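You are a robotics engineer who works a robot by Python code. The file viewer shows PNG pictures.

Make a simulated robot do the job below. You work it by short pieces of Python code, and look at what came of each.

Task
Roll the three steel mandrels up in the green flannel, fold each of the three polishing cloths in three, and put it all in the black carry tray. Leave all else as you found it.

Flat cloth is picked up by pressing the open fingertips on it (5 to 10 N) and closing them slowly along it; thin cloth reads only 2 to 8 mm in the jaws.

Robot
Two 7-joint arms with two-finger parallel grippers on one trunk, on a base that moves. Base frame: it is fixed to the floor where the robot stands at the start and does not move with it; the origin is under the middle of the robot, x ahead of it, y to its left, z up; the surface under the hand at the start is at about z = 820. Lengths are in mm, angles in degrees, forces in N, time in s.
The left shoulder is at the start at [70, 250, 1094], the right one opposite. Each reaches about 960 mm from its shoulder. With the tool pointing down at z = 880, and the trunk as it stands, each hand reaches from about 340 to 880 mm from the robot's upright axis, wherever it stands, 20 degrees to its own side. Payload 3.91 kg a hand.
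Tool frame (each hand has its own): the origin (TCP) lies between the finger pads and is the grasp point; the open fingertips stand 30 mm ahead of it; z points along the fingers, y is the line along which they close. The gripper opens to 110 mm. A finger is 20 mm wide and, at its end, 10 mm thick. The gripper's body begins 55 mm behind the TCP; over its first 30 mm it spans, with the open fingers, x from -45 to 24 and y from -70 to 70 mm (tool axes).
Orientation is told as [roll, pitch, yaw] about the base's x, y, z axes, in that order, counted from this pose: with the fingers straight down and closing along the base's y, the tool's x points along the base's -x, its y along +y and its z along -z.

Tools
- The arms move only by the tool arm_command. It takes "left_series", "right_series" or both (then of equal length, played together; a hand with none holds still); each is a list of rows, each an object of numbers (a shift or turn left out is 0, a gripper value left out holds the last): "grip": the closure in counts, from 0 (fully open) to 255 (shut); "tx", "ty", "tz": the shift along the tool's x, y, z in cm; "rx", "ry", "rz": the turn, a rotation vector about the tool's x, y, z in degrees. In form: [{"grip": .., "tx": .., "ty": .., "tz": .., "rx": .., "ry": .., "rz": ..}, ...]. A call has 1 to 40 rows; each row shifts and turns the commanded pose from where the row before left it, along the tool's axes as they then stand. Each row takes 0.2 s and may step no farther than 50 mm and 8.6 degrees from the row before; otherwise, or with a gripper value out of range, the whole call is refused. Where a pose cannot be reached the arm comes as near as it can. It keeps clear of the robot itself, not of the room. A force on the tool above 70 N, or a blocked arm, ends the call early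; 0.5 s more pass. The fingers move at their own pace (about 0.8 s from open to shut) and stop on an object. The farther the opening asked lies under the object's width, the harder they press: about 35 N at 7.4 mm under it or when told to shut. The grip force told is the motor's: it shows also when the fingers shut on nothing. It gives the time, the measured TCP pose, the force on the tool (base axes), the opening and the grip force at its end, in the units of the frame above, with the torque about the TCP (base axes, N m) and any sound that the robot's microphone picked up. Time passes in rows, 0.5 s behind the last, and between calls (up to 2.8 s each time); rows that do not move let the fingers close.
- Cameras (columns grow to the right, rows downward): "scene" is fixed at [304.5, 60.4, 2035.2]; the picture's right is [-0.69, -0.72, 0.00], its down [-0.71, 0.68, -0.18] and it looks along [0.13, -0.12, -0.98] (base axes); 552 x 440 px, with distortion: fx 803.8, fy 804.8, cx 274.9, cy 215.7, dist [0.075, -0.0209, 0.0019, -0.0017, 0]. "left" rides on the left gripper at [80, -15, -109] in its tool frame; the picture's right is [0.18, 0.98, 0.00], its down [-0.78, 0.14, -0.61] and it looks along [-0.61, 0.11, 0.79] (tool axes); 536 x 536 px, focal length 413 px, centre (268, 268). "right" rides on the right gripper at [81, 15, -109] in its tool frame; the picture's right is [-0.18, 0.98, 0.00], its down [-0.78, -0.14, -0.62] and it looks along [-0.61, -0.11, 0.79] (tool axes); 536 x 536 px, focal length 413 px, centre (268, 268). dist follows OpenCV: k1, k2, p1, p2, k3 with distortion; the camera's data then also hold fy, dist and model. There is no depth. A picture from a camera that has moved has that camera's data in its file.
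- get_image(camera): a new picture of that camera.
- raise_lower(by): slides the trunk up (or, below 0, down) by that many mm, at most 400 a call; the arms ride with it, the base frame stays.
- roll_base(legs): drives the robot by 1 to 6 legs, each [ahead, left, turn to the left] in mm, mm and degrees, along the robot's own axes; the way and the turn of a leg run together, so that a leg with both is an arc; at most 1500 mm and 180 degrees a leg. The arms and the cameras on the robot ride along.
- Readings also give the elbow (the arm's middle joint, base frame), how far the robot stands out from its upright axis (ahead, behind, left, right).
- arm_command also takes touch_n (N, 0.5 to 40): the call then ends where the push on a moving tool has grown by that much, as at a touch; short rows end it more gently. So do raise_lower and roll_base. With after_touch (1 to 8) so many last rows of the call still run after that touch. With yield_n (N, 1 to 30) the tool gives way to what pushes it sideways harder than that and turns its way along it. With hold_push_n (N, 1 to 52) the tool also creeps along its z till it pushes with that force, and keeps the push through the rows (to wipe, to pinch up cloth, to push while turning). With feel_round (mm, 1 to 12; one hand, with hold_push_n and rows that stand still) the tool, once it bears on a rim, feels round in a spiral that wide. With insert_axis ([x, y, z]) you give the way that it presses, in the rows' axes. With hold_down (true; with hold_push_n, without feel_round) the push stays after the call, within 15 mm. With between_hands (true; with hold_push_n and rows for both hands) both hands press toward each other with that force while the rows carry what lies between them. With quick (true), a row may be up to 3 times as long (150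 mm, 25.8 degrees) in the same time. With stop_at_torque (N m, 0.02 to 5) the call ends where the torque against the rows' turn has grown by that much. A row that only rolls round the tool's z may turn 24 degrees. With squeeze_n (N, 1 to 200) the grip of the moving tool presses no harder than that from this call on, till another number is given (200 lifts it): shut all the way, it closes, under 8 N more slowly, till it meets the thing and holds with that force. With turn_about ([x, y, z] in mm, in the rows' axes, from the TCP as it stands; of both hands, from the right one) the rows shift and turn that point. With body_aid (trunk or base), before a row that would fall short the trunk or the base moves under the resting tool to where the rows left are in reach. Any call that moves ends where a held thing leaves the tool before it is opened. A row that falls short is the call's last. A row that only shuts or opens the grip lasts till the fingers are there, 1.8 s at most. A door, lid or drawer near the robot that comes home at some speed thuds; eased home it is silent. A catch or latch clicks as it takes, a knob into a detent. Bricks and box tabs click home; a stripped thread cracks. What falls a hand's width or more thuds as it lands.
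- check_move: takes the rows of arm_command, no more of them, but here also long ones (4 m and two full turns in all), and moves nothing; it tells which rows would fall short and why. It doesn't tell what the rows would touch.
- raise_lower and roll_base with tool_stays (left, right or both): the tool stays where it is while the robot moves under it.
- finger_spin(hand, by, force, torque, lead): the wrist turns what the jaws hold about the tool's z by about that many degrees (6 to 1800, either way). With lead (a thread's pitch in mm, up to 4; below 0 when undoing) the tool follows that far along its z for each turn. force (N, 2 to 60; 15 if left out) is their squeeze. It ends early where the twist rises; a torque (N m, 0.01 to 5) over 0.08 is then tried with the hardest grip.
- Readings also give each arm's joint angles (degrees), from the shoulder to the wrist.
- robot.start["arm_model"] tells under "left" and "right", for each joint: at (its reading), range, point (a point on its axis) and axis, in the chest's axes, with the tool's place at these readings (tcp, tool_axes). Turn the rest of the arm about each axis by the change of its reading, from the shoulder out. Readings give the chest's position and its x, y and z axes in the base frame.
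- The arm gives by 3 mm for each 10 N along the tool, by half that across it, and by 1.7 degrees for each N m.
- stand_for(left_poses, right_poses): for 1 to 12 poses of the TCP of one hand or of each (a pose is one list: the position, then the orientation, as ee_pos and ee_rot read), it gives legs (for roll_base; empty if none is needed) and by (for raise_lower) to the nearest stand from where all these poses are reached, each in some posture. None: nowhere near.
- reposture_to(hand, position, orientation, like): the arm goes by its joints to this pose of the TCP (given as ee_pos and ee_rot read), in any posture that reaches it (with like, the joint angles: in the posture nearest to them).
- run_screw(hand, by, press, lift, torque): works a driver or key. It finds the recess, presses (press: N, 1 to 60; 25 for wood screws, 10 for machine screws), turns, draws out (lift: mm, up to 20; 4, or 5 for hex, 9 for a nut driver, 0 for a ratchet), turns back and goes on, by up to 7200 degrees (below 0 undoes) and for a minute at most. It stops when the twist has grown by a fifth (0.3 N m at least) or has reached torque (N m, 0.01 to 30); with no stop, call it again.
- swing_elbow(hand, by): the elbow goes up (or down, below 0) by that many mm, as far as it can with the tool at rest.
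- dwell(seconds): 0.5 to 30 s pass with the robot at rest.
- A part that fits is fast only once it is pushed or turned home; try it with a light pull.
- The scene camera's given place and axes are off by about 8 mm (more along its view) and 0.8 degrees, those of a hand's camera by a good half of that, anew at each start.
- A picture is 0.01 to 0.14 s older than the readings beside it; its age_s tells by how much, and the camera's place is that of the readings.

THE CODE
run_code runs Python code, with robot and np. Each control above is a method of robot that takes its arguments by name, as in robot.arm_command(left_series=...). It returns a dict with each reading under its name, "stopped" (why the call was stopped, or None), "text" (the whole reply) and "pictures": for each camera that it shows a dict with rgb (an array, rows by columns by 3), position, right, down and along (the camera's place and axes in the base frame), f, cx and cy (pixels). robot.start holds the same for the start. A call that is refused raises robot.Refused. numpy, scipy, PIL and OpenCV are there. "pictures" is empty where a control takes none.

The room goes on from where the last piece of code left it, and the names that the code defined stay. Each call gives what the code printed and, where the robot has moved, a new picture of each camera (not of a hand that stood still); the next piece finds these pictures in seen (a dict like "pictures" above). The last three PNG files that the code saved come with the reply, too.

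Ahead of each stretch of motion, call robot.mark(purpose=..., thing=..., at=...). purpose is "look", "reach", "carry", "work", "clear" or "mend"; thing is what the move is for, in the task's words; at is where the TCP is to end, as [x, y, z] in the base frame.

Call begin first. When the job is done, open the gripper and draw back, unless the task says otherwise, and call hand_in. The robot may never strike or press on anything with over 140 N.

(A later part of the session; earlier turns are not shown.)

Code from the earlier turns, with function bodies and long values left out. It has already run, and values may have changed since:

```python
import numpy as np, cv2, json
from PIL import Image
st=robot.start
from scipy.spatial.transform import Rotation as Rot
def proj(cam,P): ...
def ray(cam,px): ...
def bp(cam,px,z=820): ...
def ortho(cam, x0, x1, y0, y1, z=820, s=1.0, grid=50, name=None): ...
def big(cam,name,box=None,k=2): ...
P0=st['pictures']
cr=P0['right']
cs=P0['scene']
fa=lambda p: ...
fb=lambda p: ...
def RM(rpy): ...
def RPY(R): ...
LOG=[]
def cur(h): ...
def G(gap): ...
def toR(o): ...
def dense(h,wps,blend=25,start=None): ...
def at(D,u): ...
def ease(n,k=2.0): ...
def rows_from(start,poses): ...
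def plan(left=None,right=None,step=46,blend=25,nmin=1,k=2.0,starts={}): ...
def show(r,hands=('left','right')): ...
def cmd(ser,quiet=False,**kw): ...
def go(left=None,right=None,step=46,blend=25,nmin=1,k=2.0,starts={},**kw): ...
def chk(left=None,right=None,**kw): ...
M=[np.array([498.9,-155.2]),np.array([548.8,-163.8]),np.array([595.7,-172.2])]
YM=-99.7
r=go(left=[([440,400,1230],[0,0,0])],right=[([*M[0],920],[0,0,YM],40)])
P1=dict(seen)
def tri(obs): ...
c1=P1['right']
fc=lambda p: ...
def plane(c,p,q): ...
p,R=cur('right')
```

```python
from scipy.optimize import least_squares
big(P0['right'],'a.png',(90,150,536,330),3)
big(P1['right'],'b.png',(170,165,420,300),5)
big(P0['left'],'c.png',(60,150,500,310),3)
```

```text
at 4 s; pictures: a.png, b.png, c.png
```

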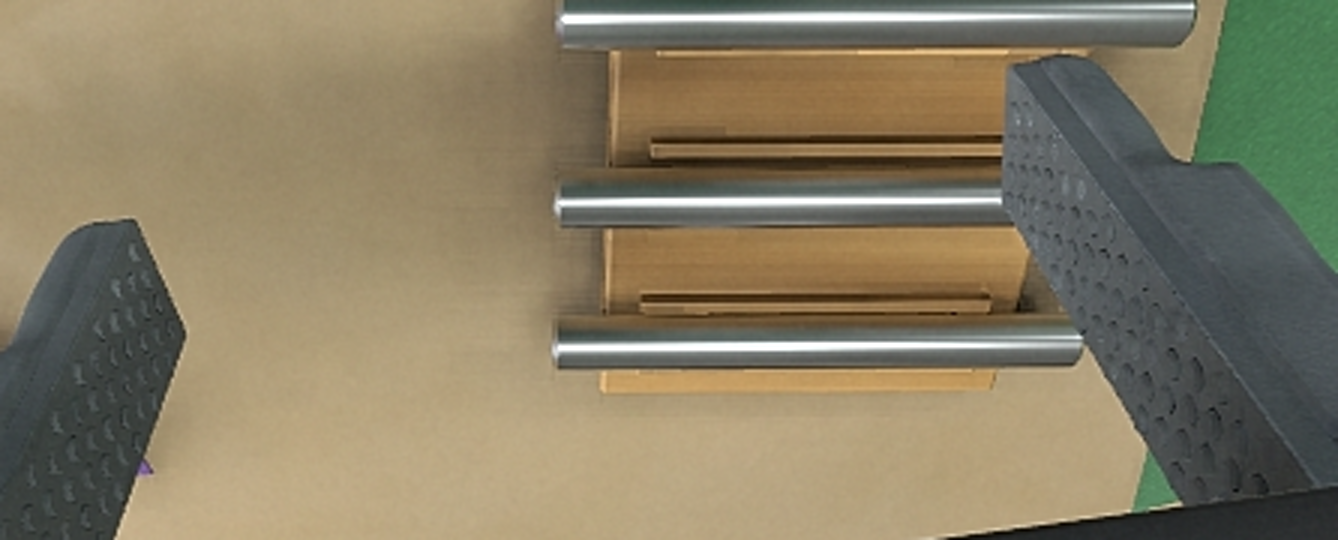

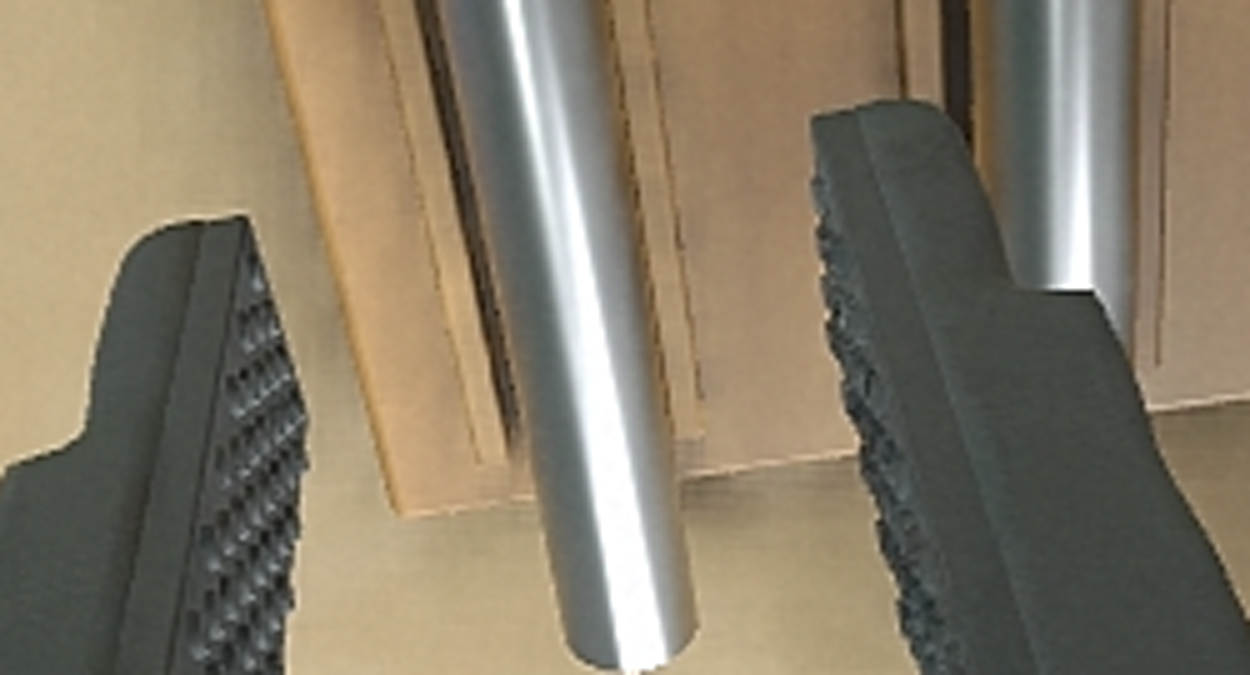

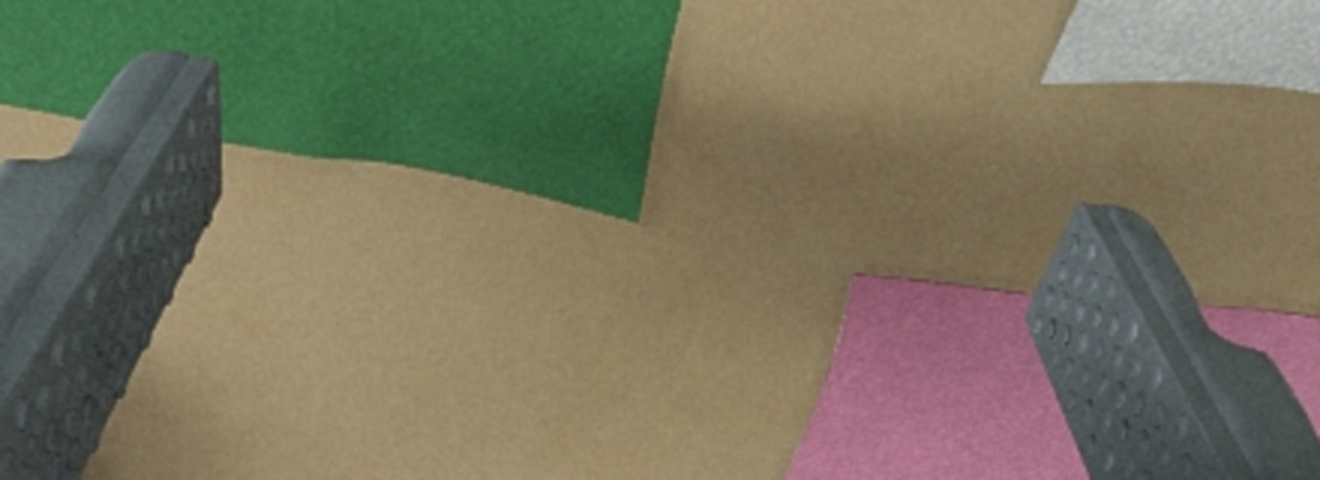

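```python
CAL={'left':np.zeros(6),'right':np.zeros(6),'scene':np.zeros(6)}
def fix(cam,d):
    if isinstance(d,str): d=CAL[d]
    A=np.stack([cam['right'],cam['down'],cam['along']],1); U,_,Vt=np.linalg.svd(A); A=U@Vt
    B=A@Rot.from_rotvec(d[3:],degrees=True).as_matrix()
    c=dict(cam); c['position']=cam['position']+A@d[:3]; c['right'],c['down'],c['along']=B.T; return c
z=lambda p,k,o:(np.array(p,float)+.5)/k-.5+o
pose0={h:(np.array(st[h+'_ee_pos']),RM(st[h+'_ee_rot'])) for h in('left','right')}
pose1={h:cur(h) for h in('left','right')}
# (cam, pose, gap, sx, sy, px)
TIP={'right':[(cr,pose0['right'],110,1,-1,z([134,220],3,[90,150])),(cr,pose0['right'],110,-1,-1,z([186,334],3,[90,150])),(cr,pose0['right'],110,1,1,z([1006,68],3,[90,150])),(cr,pose0['right'],110,-1,1,z([1002,208],3,[90,150])),
 (c1,pose1['right'],41.8,1,-1,z([247,215],5,[170,165])),(c1,pose1['right'],41.8,-1,-1,z([308,418],5,[170,165])),(c1,pose1['right'],41.8,1,1,z([811,118],5,[170,165]))],
 'left':[(P0['left'],pose0['left'],110,1,-1,z([218,62],3,[60,150])),(P0['left'],pose0['left'],110,-1,-1,z([222,194],3,[60,150])),(P0['left'],pose0['left'],110,1,1,z([1080,203],3,[60,150])),(P0['left'],pose0['left'],110,-1,1,z([1027,317],3,[60,150]))]}
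PTS=[[('right',cr,fa([851,97])),('right',c1,fc([72,143])),('scene',cs,fb([470,935]))],
 [('right',cr,fa([172,98])),('right',c1,fc([236,804]))],
 [('right',cr,fa([140,765])),('right',c1,fc([1026,695])),('scene',cs,fb([565,97]))],
 [('right',cr,fa([789,185])),('right',c1,fc([178,206])),('scene',cs,fb([474,852]))],
 [('right',cr,fa([660,648])),('right',c1,fc([911,66]))],
 [('right',cr,fa([194,650])),('right',c1,fc([846,692]))]]
def corner(cam,px):
    g=cv2.cvtColor(cam['rgb'],cv2.COLOR_RGB2GRAY); return np.array(px,float)
TAB=[[('right',cr,[510,9]),('right',c1,[54,33]),('scene',cs,[285,242])],
 [('left',P0['left'],[273,223.5]),('scene',cs,[36.5,228])],
 [('left',P0['left'],[407,177.3]),('left',P1['left'],[168.5,183.5]),('scene',cs,[10.5,301])],
 [('left',P0['left'],[344.3,240.7]),('left',P1['left'],[148,222.5])],
 [('left',P1['left'],[172.5,5]),('scene',cs,[105.5,408])]]
def bundle():
    X0=[tri([(c,p) for _,c,p in o])[0] for o in PTS]; T0=[bp(o[0][1],o[0][2],821)[0,:2] for o in TAB]
    def un(x):
        return {'left':x[:6],'right':x[6:12],'scene':x[12:18]},x[18],x[19],x[20],x[21],x[22:22+3*len(PTS)].reshape(-1,3),x[22+3*len(PTS):].reshape(-1,2)
    def f(x):
        D,w,zt,dg,zz,X,T=un(x); r=[]
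        for h in('left','right'):
            r+=list(D[h][:3]/3)+list(D[h][3:]/.4)
            for c,(p,R),g,sx,sy,px in TIP[h]: r+=list((proj(fix(c,D[h]),p+R@np.array([sx*w,sy*(g/2+dg),zt]))-px)/1.0)
        r+=list(D['scene'][:3]/[6,6,12])+list(D['scene'][3:]/.7)+[(w-10)/1,(zt-30)/.7,dg/.7,(zz-821)/4]
        for o,Xi in zip(PTS,X):
            for h,c,px in o: r+=list((proj(fix(c,D[h]),Xi)-px)/(1 if h=='scene' else 2))
        for o,Ti in zip(TAB,T):
            for h,c,px in o: r+=list((proj(fix(c,D[h]),[*Ti,zz])-px)/(1 if h=='scene' else 2))
        return np.array(r)
    s=least_squares(f,np.r_[np.zeros(18),10,30,0,821,np.ravel(X0),np.ravel(T0)])
    D,w,zt,dg,zz,X,T=un(s.x); print(D,w,zt,dg,zz,'cost',s.cost); print(X,T); return D
np.set_printoptions(precision=2,suppress=True)
CAL.update(bundle())
crf,c1f=fix(cr,'right'),fix(c1,'right')
for a,b,y in (((fa([150,261]),fa([880,257])),(fc([238,30]),fc([374,860])),-157),((fa([150,505]),fa([640,503])),(fc([630,20]),fc([631,500])),-165),((fa([150,697]),fa([740,694])),(fc([1006,20]),fc([894,790])),-174)):
    n1,d1=plane(crf,*a);n2,d2=plane(c1f,*b)
    print(np.linalg.solve([n1,n2,[0,1,0]],[d1,d2,y]),np.cross(n1,n2)/np.linalg.norm(np.cross(n1,n2))*100)
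print(bp(crf,fa([[88,260],[924,258],[86,505],[83,696],[778,694]]),845))
```

```text
{'left': array([-2.79, -0.23, -1.98, -0.04, -0.26, -0.04]), 'right': array([-3.87, -1.54, -0.96,  0.18,  0.01,  0.48]), 'scene': array([-0.2 , -0.01, -9.02,  0.06, -0.17, -1.02])} 9.526855805850024 30.07936610066055 0.36765358401843046 820.8183269989757 cost 12.409855922988358
[[ 481.9   -95.94  833.07]
 [ 460.04 -212.59  835.45]
 [ 607.49 -240.32  835.89]
 [ 493.6  -107.68  839.48]
 [ 591.84 -125.97  839.94]
 [ 574.58 -224.18  840.4 ]] [[424.4  -71.  ]
 [697.92 195.98]
 [637.04 292.8 ]
 [703.72 262.65]
 [422.65 289.95]]
[ 496.88 -157.    842.59] [-18.93 -98.13   3.51]
[ 545.95 -165.    844.31] [-19.22 -98.09   2.84]
[ 593.59 -174.    843.13] [-17.35 -98.48  -0.04]
[[ 482.39 -231.34  845.  ]
 [ 508.95  -84.74  845.  ]
 [ 532.03 -240.25  845.  ]
 [ 578.56 -248.91  845.  ]
 [ 604.87 -102.21  845.  ]]
at 4 s; pictures: none, as the robot has not moved
```

```python
M=[np.array([496.2,-158.0]),np.array([545.6,-167.0]),np.array([592.8,-175.6])]
YM=-100.3
robot.mark(purpose='reach',thing='first steel mandrel',at=[*M[0],870])
r=go(right=[([*M[0],886],[0,0,YM],25)],step=20)
def snap(h):
    r=robot.get_image(camera=h); return fix(r['pictures'][h],h)
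c=snap('right')
p,R=cur('right')
im=c['rgb'].copy()
for zt in (843.5,):
    for sy in(-8,0,8):
        a=proj(c,np.array([[*(p[:2]+R[:2,0]*sx+R[:2,1]*sy),zt] for sx in(-74,0,50)]))
        cv2.polylines(im,[a.round().astype(np.int32)],False,(255,0,0),1)
        cv2.circle(im,tuple(a[1].round().astype(int)),2,(255,255,0),-1)
Image.fromarray(cv2.resize(im,None,fx=2,fy=2)).save('a.png')
```

```text
t 5.1 stopped None
  right [496.5, -157.9, 886.4] [0.1, -0.1, -100.2] F [0.3, 0.2, 0.1] T [-0.03, 0.03, 0.0] gap 24.7 0.1 J [95.9, 42.8, -99.6, 117.8, -89.0, 83.1, -5.2]
   right joints allow a turn about the tool's z of: [170.0, -160.0]
at 5 s; pictures: scene, right, a.png
```

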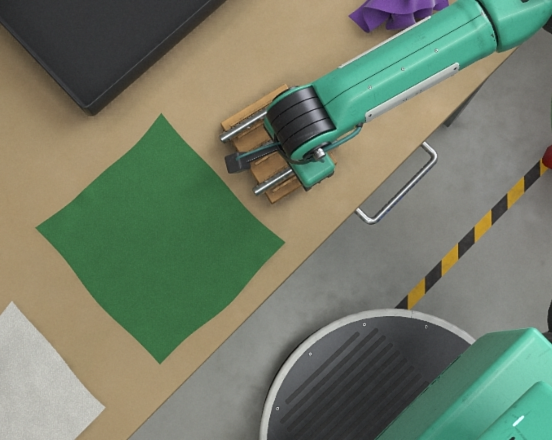

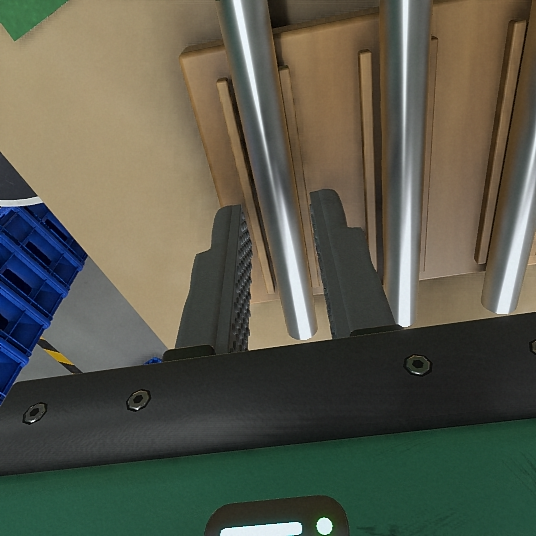

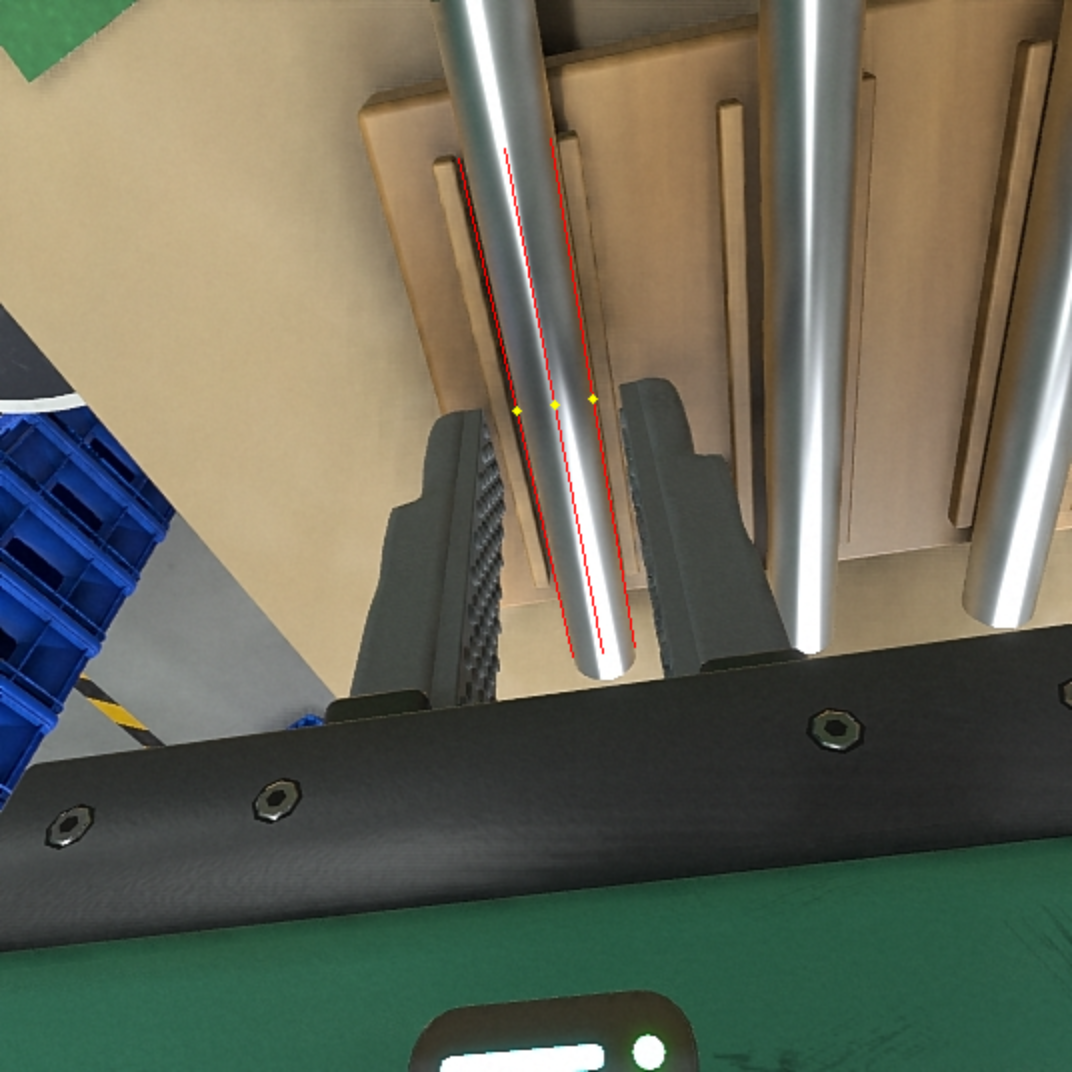

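```python
ser=plan(right=[([496.5,-158,866.5],[0,0,-100.2],21.5)],step=2.5,k=1)
for row in ser['right_series']: row['grip']=G(21.5)
r=cmd(ser,touch_n=3)
```

```text
t 7.1 stopped stopped in row 8 (right hand): the force on the tool changed by as much as was asked; the commanded pose now lies on the row's line, as far along as the tool got
  right [496.9, -158.4, 873.6] [-0.3, 0.1, -100.2] F [0.3, 0.1, 0.2] T [0.0, 0.04, 0.0] gap 21.7 0.2 J [94.5, 42.8, -100.0, 117.4, -90.1, 82.1, -5.5]
   right joints allow a turn about the tool's z of: [170.0, -160.0] | stopped in row 8 (right hand): the force on the tool changed by as much as was asked; the commanded pose now lies on the row's line, as far along as the tool got
at 7 s; pictures: scene, right
```

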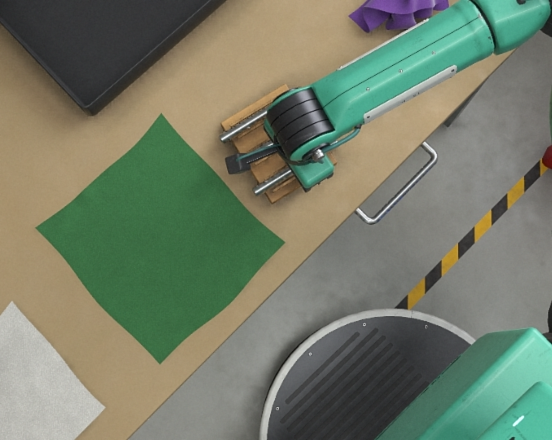

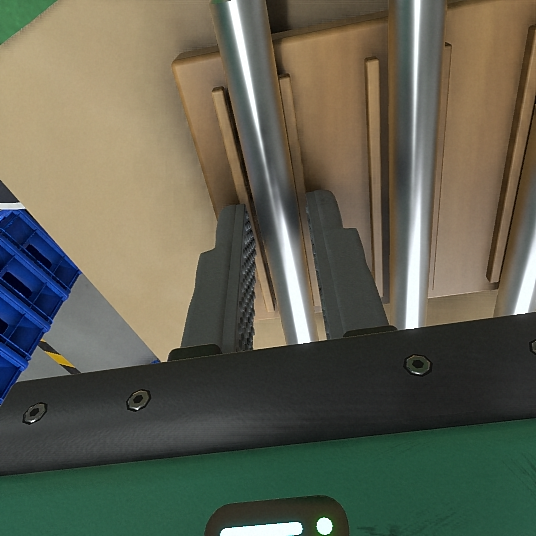

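```python
c3=fix(seen['right'],'right'); c2=c
big(c3,'a.png',(160,30,400,270),4)
print(LOG[-1]['text'])
for n,o in (('rib1',[(c1f,fc([178,206])),(c2,[222,80]),(c3,[217.5,89])]),('rib3',[(c1f,fc([535,138])),(c2,[364.5,51]),(c3,[372,59.5])]),('corner',[(c1f,fc([72,143])),(c2,[179.5,57]),(c3,[172,65])])):
    print(n,tri(o))
print(tri([(crf,fa([789,185])),(c3,[217.5,89])]))
```

```text
time: 7.1
left_ee_pos: [438.6, 401.2, 1230.5]
left_ee_rot: [0.1, 0.0, -0.2]
left_ft_force: [-0.3, -0.4, -0.1]
left_torque: [0.05, -0.03, -0.01]
left_finger_gap: 110.0
left_finger_force: 0.1
left_joint angles: [149.1, 64.3, -111.9, 102.7, 121.8, -115.5, 40.6]
left_elbow: [174.0, 602.0, 1254.2]
right_ee_pos: [496.9, -158.4, 873.6]
right_ee_rot: [-0.3, 0.1, -100.2]
right_ft_force: [0.3, 0.1, 0.2]
right_torque: [0.0, 0.04, 0.0]
right_finger_gap: 21.7
right_finger_force: 0.2
right_joint angles: [94.5, 42.8, -100.0, 117.4, -90.1, 82.1, -5.5]
right_elbow: [376.1, -506.9, 1115.1]
right joints allow a turn about the tool's z of: [170.0, -160.0]
trunk travel left (down, up): [-529.0, 411.0]
robot x, y, heading: [2.1, 4.1, -0.0]
stands out: [550.0, 290.0, 680.0, 580.0]
chest position: [3.4, 0.7, 1093.7]
chest axes: [[1.0, 0.0, -0.0032], [0.0, 1.0, -0.0007], [0.0032, 0.0007, 1.0]]
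stopped in row 8 (right hand): the force on the tool changed by as much as was asked; the commanded pose now lies on the row's line, as far along as the tool got
rib1 (array([ 492.02, -109.81,  827.54]), [array([ 0.1, -0.2]), array([-0.5,  0.1]), array([0.5, 0.1])])
rib3 (array([ 543.51, -117.36,  836.7 ]), [array([ 0.3, -0.8]), array([-0.1,  0.8]), array([-0.3,  0.2])])
corner (array([481.73, -96.57, 831.26]), [array([0.4, 0.5]), array([-0.6, -0.1]), array([ 0. , -0.5])])
(array([ 493.94, -107.33,  838.65]), [array([-0.3,  0.3]), array([-0.7, -0.4])])
at 7 s; pictures: a.png
```

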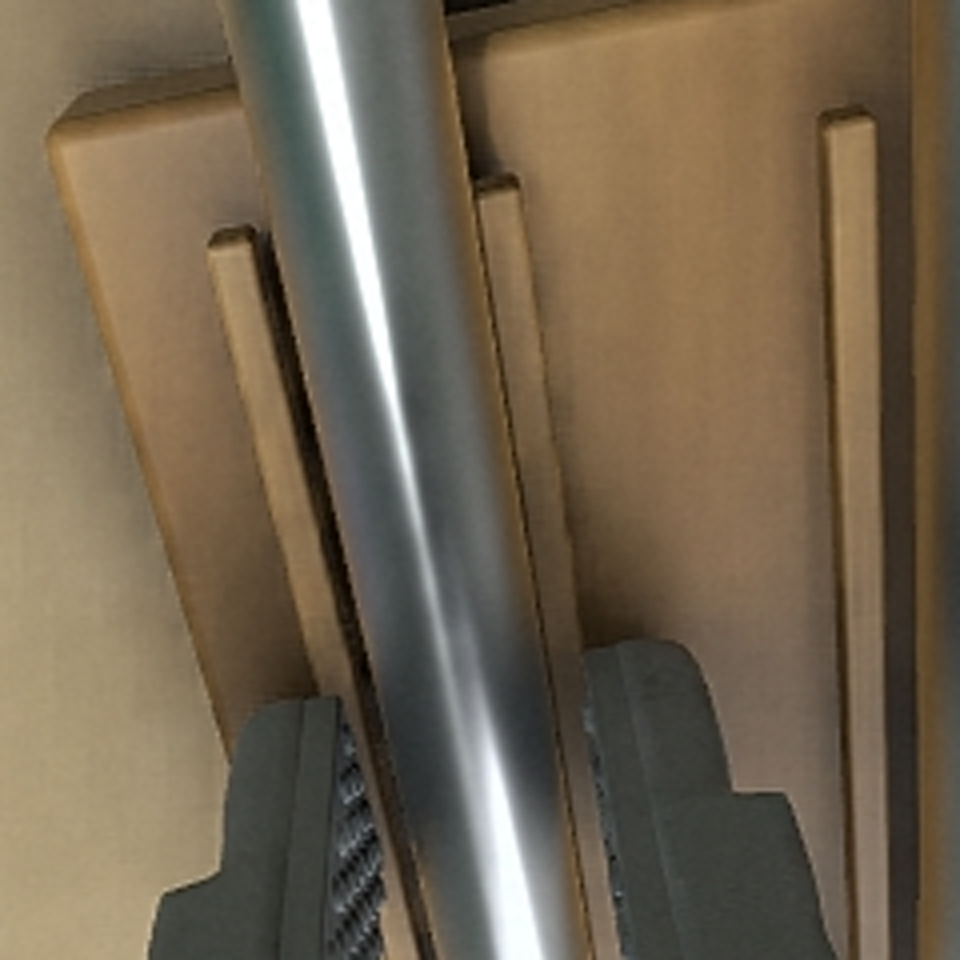

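```python
r=cmd({'right_series':[dict(tz=0.1) for _ in range(6)]},touch_n=4)
```

```text
t 8.2 stopped stopped in row 3 (right hand): the force on the tool changed by as much as was asked; the commanded pose now lies on the row's line, as far along as the tool got
  right [496.7, -158.2, 873.6] [-0.3, 0.1, -100.2] F [0.5, 0.0, 0.3] T [0.0, 0.07, 0.0] gap 21.7 0.1 J [94.5, 42.8, -100.0, 117.5, -90.1, 82.1, -5.5]
   right joints allow a turn about the tool's z of: [170.0, -160.0] | stopped in row 3 (right hand): the force on the tool changed by as much as was asked; the commanded pose now lies on the row's line, as far along as the tool got
at 8 s; pictures: scene
```

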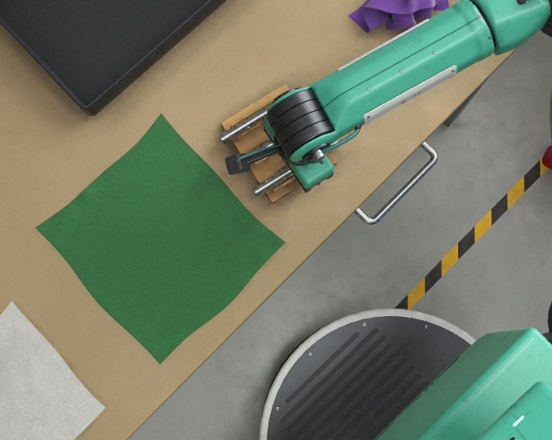

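```python
def grip(h,gap,n=1,**kw):
    hs=[h] if isinstance(h,str) else h
    return cmd({x+'_series':[dict(grip=G(gap))]+[dict() if False else dict(tz=0.0) for _ in range(n-1)] for x in hs},**kw)
r=grip('right',0)
def scene(): return snap('scene')
ortho(scene(),380,760,-280,240,z=821,s=2,name='a.png')
```

```text
t 8.9 stopped None
  right [497.0, -158.3, 873.4] [-0.3, 0.1, -100.2] F [0.5, -0.2, 1.9] T [0.04, 0.03, -0.04] gap 15.4 34.3 J [94.5, 42.8, -100.0, 117.4, -90.1, 82.2, -5.4]
   right joints allow a turn about the tool's z of: [170.0, -160.0]
at 9 s; pictures: scene, right, a.png
```

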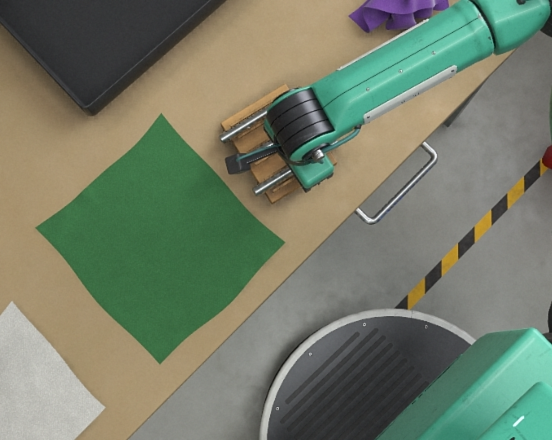

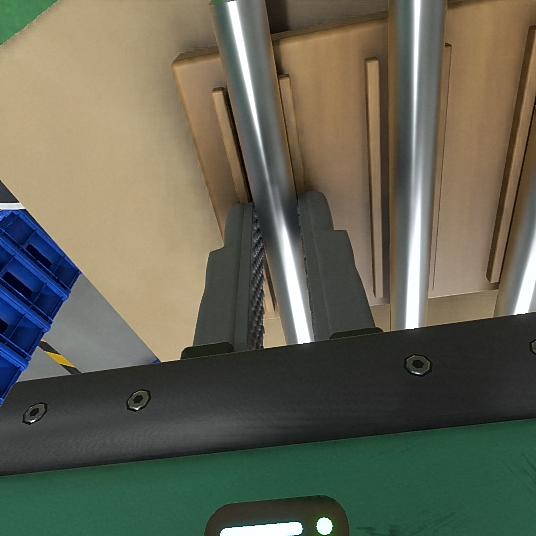

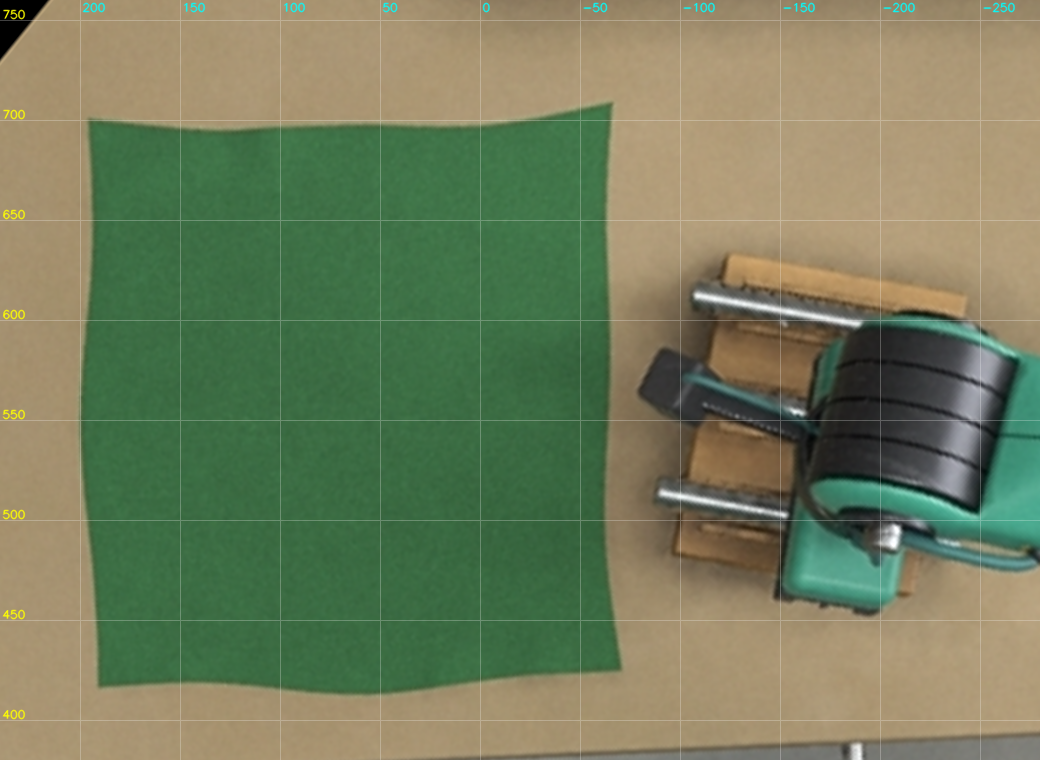

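```python
YF=-88.8
robot.mark(purpose='carry',thing='first steel mandrel',at=[480,64,861])
r=go(right=[([496.5,-158,905],[0,0,-100.2]),([482,40,905],[0,0,YF]),([480,64,872],[0,0,YF])],step=36,blend=25)
def down(h,dz,touch=3,step=2.5,gap=None,quiet=False,**kw):
    hs=[h] if isinstance(h,str) else h; n=int(np.ceil(dz/step)); ser={}
    for x in hs:
        p,R=cur(x); t=R.T@np.array([0,0,-dz/n/10])
        ser[x+'_series']=[dict(tx=float(t[0]),ty=float(t[1]),tz=float(t[2])) for _ in range(n)]
    return cmd(ser,touch_n=touch,quiet=quiet,**kw)
if r['right_finger_gap']>12 and r['right_ft_force'][2]<-1: r=down('right',18,touch=3)
```

```text
t 11.4 stopped None
  right [479.7, 64.5, 871.1] [0.1, -0.3, -89.2] F [0.3, -0.1, -2.1] T [0.01, 0.05, 0.0] gap 15.4 34.8 J [93.0, 10.5, -97.6, 102.5, -89.0, 82.7, 0.9]
   right joints allow a turn about the tool's z of: [170.0, -170.0]
t 13.6 stopped stopped in row 8 (right hand): the force on the tool changed by as much as was asked; the commanded pose now lies on the row's line, as far along as the tool got
  right [480.6, 64.7, 858.0] [0.1, -0.1, -89.1] F [0.2, 0.1, -2.1] T [0.0, 0.03, -0.01] gap 15.4 35.2 J [91.9, 10.5, -98.4, 102.2, -90.2, 81.8, 0.8]
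   right joints allow a turn about the tool's z of: [170.0, -170.0] | stopped in row 8 (right hand): the force on the tool changed by as much as was asked; the commanded pose now lies on the row's line, as far along as the tool got
at 14 s; pictures: scene, right
```

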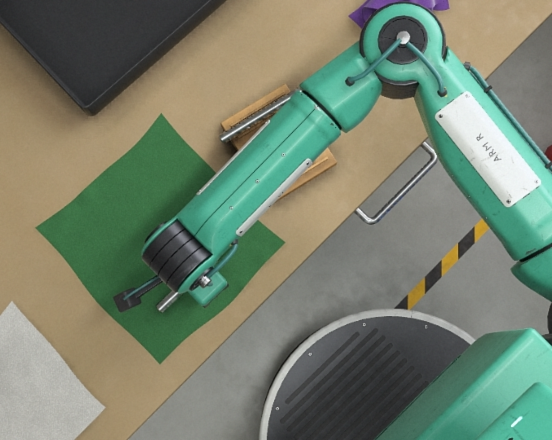

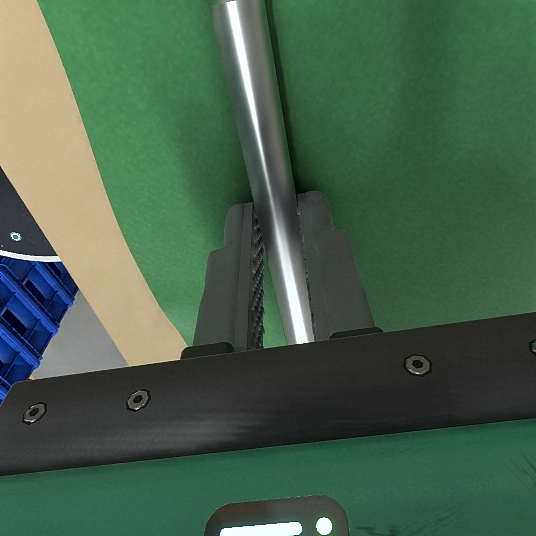

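```python
robot.mark(purpose='clear',thing='first steel mandrel',at=[480,64,858])
r=grip('right',22.5,n=2)
```

```text
t 14.5 stopped None
  right [480.5, 64.3, 857.9] [0.0, -0.2, -89.2] F [0.1, 0.2, 0.1] T [-0.02, 0.02, -0.01] gap 22.3 0.1 J [91.9, 10.5, -98.4, 102.2, -90.1, 81.8, 0.7]
   right joints allow a turn about the tool's z of: [170.0, -170.0]
at 15 s; pictures: scene, right
```

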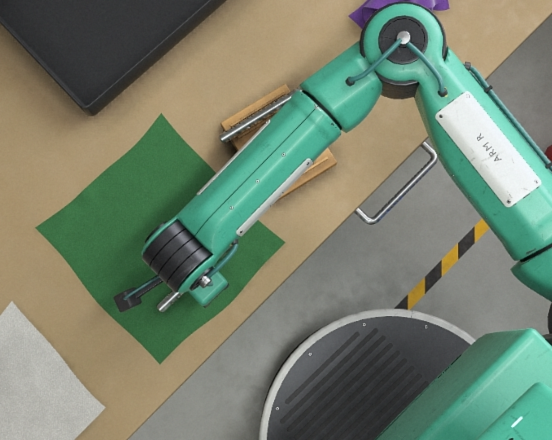

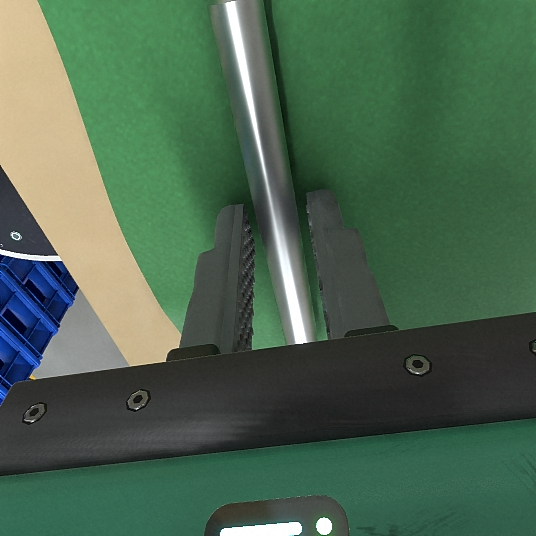

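```python
def overlay_rod(zt=843.5):
    c=snap('right'); p,R=cur('right'); im=c['rgb'].copy()
    for sy in(-8,0,8):
        a=proj(c,np.array([[*(p[:2]+R[:2,0]*sx+R[:2,1]*sy),zt] for sx in(-74,0,50)]))
        cv2.polylines(im,[a.round().astype(np.int32)],False,(255,0,0),1)
    Image.fromarray(cv2.resize(im[:380,100:450],None,fx=2,fy=2)).save('a.png')
robot.mark(purpose='reach',thing='second steel mandrel',at=[*M[1],874])
r=go(right=[([480.5,64,905],[0,0,YF]),([545,-150,915],[0,0,YM]),([*M[1],889],[0,0,YM])],step=44,blend=22)
overlay_rod()
```

```text
t 16.7 stopped None
  right [545.8, -166.9, 887.6] [-0.1, 0.3, -99.8] F [0.2, 0.0, -0.1] T [0.01, 0.03, 0.0] gap 22.3 0.1 J [94.8, 41.6, -97.9, 109.2, -88.2, 84.0, -12.9]
   right joints allow a turn about the tool's z of: [180.0, -150.0]
at 17 s; pictures: scene, right, a.png
```

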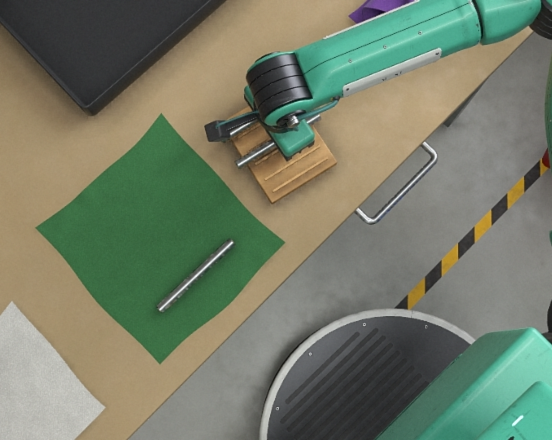

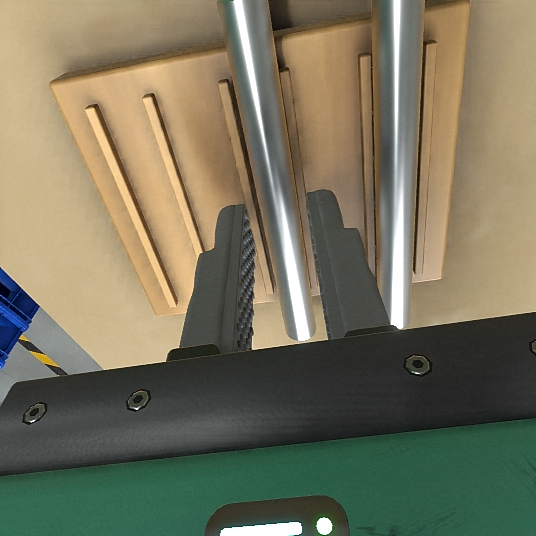

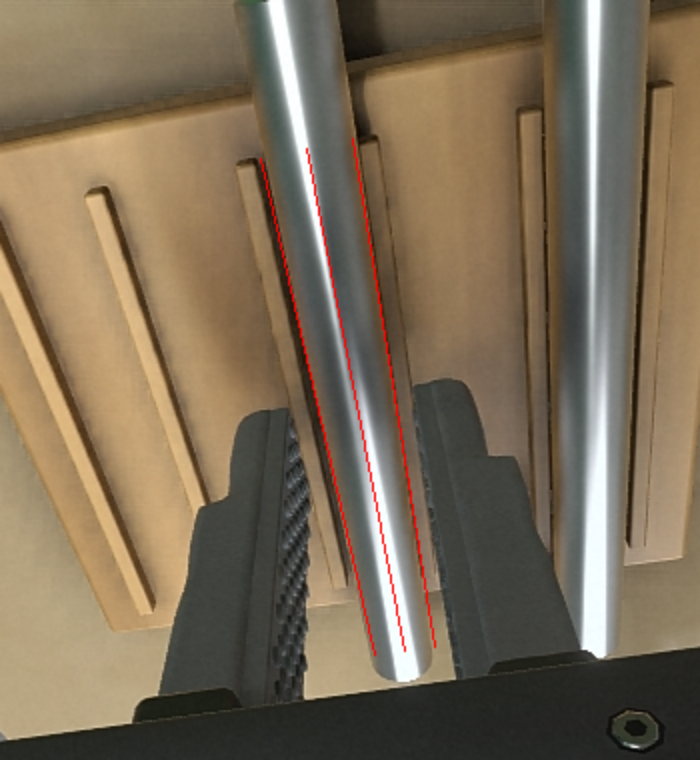

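```python
r=down('right',17,touch=3,step=3)
assert 870<r['right_ee_pos'][2]<877
r=grip('right',0)
assert 13<r['right_finger_gap']<18
robot.mark(purpose='carry',thing='second steel mandrel',at=[511.5,64,858])
r=go(right=[([*M[1],905],[0,0,YM]),([513,42,905],[0,0,YF]),([511.5,64,870],[0,0,YF])],step=38,blend=22)
assert r['right_finger_gap']>12
r=down('right',16,touch=3,step=3)
```

```text
t 18.7 stopped stopped in row 6 (right hand): the force on the tool changed by as much as was asked; the commanded pose now lies on the row's line, as far along as the tool got
  right [546.2, -167.2, 873.6] [-0.1, 0.2, -99.8] F [0.2, -0.3, 0.2] T [0.04, 0.04, 0.0] gap 22.3 0.2 J [93.5, 41.4, -98.4, 108.9, -89.6, 83.1, -12.9]
   right joints allow a turn about the tool's z of: [180.0, -150.0] | stopped in row 6 (right hand): the force on the tool changed by as much as was asked; the commanded pose now lies on the row's line, as far along as the tool got
t 19.2 stopped None
  right [545.8, -166.8, 873.7] [-0.1, 0.2, -99.8] F [0.4, -0.4, 0.1] T [-0.01, 0.03, -0.03] gap 15.4 35.6 J [93.5, 41.4, -98.4, 109.0, -89.5, 83.1, -12.8]
   right joints allow a turn about the tool's z of: [180.0, -150.0]
t 21.6 stopped None
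  right [513.6, 65.1, 869.3] [0.2, -0.2, -89.4] F [0.3, 0.0, -2.3] T [0.01, 0.04, 0.0] gap 15.4 34.7 J [92.1, 10.3, -97.1, 97.1, -89.1, 83.1, -4.0]
   right joints allow a turn about the tool's z of: [180.0, -160.0]
t 23.3 stopped stopped in row 6 (right hand): the force on the tool changed by as much as was asked; the commanded pose now lies on the row's line, as far along as the tool got
  right [513.5, 65.0, 858.2] [0.2, -0.1, -89.3] F [0.5, -0.2, -2.0] T [0.04, 0.06, -0.01] gap 15.4 34.7 J [91.2, 10.2, -97.7, 96.9, -90.1, 82.4, -4.0]
   right joints allow a turn about the tool's z of: [170.0, -160.0] | stopped in row 6 (right hand): the force on the tool changed by as much as was asked; the commanded pose now lies on the row's line, as far along as the tool got
at 23 s; pictures: scene, right
```

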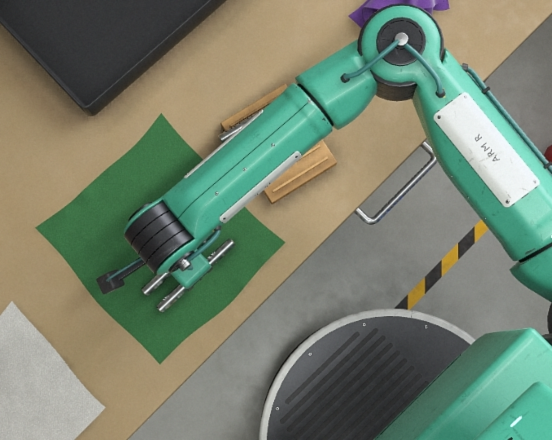

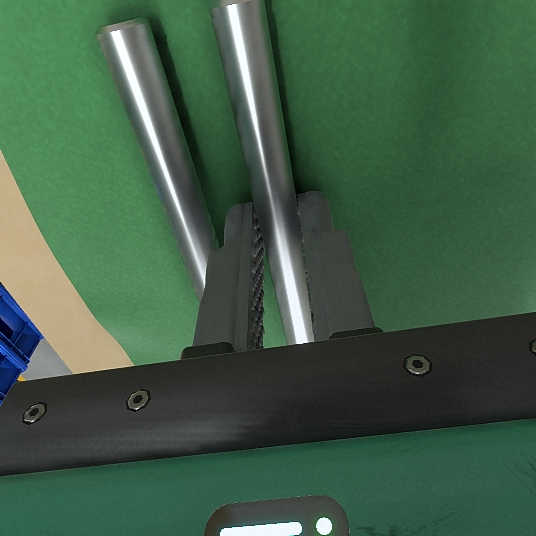

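```python
robot.mark(purpose='clear',thing='second steel mandrel',at=[513,65,900])
r=grip('right',22.5)
robot.mark(purpose='reach',thing='third steel mandrel',at=[*M[2],874])
r=go(right=[([513.5,65,905],[0,0,YF]),([591,-158,915],[0,0,YM]),([*M[2],889],[0,0,YM])],step=44,blend=22)
overlay_rod()
```

```text
t 23.9 stopped None
  right [512.8, 64.3, 858.5] [0.2, -0.2, -89.3] F [0.4, -0.1, 0.1] T [0.01, 0.05, 0.0] gap 22.3 0.0 J [91.3, 10.3, -97.7, 97.0, -90.1, 82.5, -4.0]
   right joints allow a turn about the tool's z of: [170.0, -160.0]
t 26.2 stopped None
  right [594.3, -175.4, 887.8] [0.0, 0.3, -100.1] F [0.3, 0.0, 0.2] T [-0.01, 0.04, -0.01] gap 22.3 0.1 J [93.7, 39.4, -96.9, 100.1, -88.0, 84.6, -19.4]
   right joints allow a turn about the tool's z of: [190.0, -150.0]
at 26 s; pictures: scene, right, a.png
```

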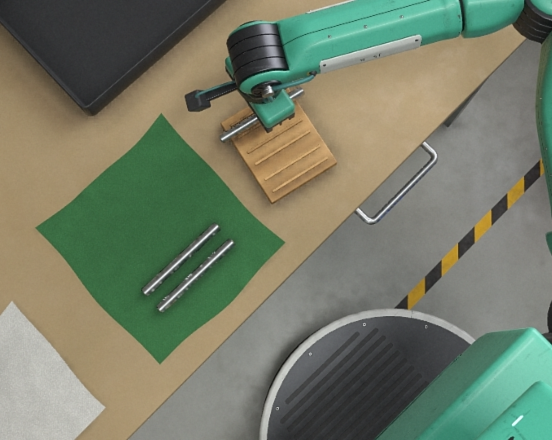

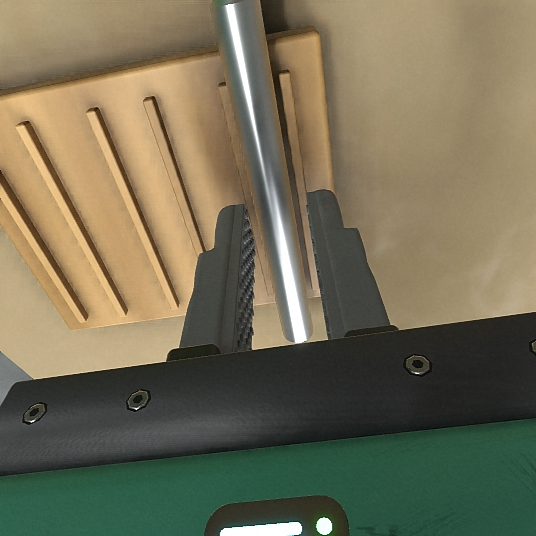

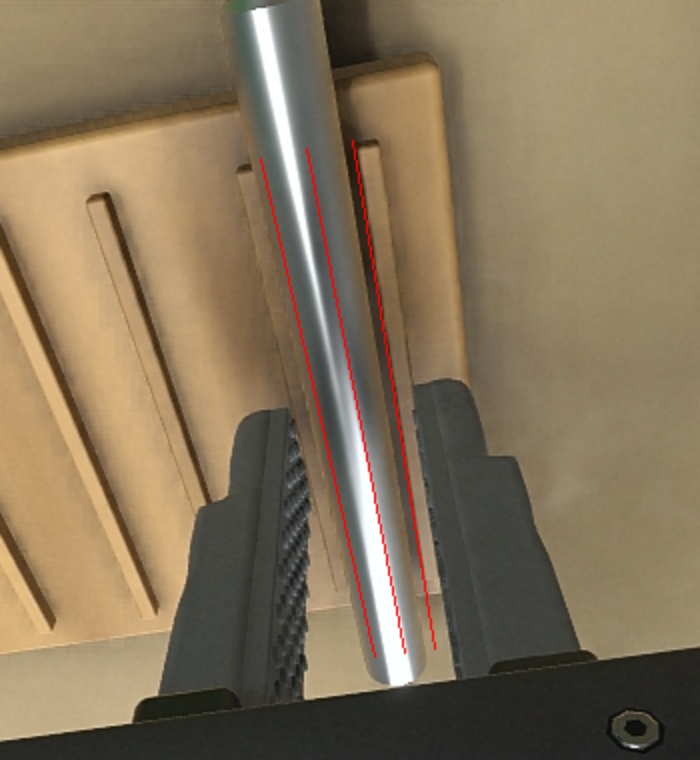

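```python
r=go(right=[([592.6,-175.4,880],[0,0,YM]),([592.6,-175.4,870.5],[0,0,YM])],step=3,k=1,blend=3,touch_n=3)
assert 871<r['right_ee_pos'][2]<877
r=grip('right',0)
assert 13<r['right_finger_gap']<18
robot.mark(purpose='carry',thing='third steel mandrel',at=[543,64,858])
r=go(right=[([*M[2],905],[0,0,YM]),([544,42,905],[0,0,YF]),([542.5,63.5,872],[0,0,YF])],step=38,blend=22)
assert r['right_finger_gap']>12
```

```text
t 28.1 stopped stopped in row 7 (right hand): the force on the tool changed by as much as was asked; the commanded pose now lies on the row's line, as far along as the tool got
  right [592.5, -175.5, 874.0] [-0.3, -0.2, -100.1] F [0.1, -0.2, 0.2] T [0.03, 0.02, 0.0] gap 22.3 0.1 J [92.7, 39.1, -97.4, 100.0, -88.9, 84.1, -19.2]
   right joints allow a turn about the tool's z of: [190.0, -150.0] | stopped in row 7 (right hand): the force on the tool changed by as much as was asked; the commanded pose now lies on the row's line, as far along as the tool got
t 28.8 stopped None
  right [592.2, -175.2, 874.0] [-0.3, -0.3, -100.1] F [0.5, -0.8, 0.2] T [0.02, 0.0, -0.02] gap 15.4 34.7 J [92.7, 39.0, -97.4, 100.1, -88.9, 84.2, -19.1]
   right joints allow a turn about the tool's z of: [190.0, -150.0]
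t 31.1 stopped None
  right [543.8, 64.3, 871.6] [0.4, 0.2, -89.2] F [0.0, -0.4, -2.3] T [0.06, 0.0, 0.0] gap 15.4 35.0 J [91.4, 10.0, -95.9, 92.2, -89.4, 83.9, -8.8]
   right joints allow a turn about the tool's z of: [180.0, -160.0]
at 31 s; pictures: scene, right
```

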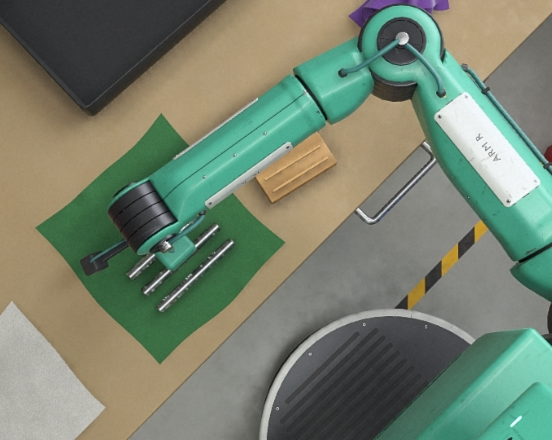

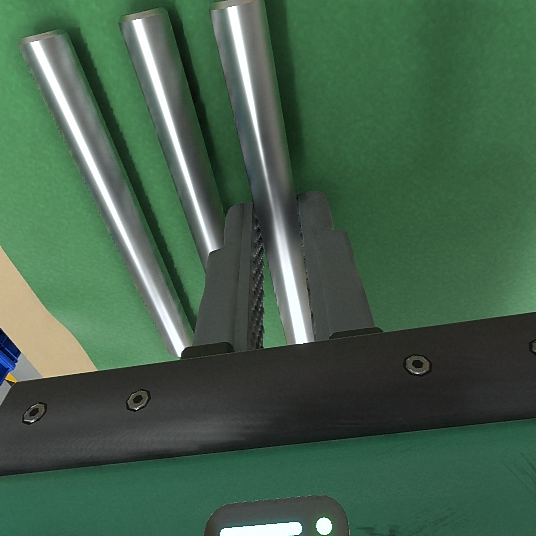

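```python
r=down('right',17,touch=3,step=3)
assert r['right_ee_pos'][2]<861
robot.mark(purpose='clear',thing='third steel mandrel',at=[544,64,858])
r=grip('right',22.5)
ortho(snap('right'),400,620,-60,170,z=831,s=4,grid=20,name='a.png')
```

```text
t 32.9 stopped stopped in row 6 (right hand): the force on the tool changed by as much as was asked; the commanded pose now lies on the row's line, as far along as the tool got
  right [544.0, 64.2, 858.6] [0.4, 0.1, -89.2] F [0.5, -0.3, -1.9] T [0.0, 0.05, 0.0] gap 15.4 34.8 J [90.4, 9.9, -96.7, 91.9, -90.4, 83.1, -8.8]
   right joints allow a turn about the tool's z of: [180.0, -160.0] | stopped in row 6 (right hand): the force on the tool changed by as much as was asked; the commanded pose now lies on the row's line, as far along as the tool got
t 33.5 stopped None
  right [543.7, 63.4, 858.8] [0.4, 0.1, -89.2] F [0.3, 0.0, 0.0] T [0.01, 0.05, 0.0] gap 22.3 0.1 J [90.4, 10.0, -96.7, 92.0, -90.4, 83.1, -8.8]
   right joints allow a turn about the tool's z of: [180.0, -160.0]
at 34 s; pictures: scene, right, a.png
```

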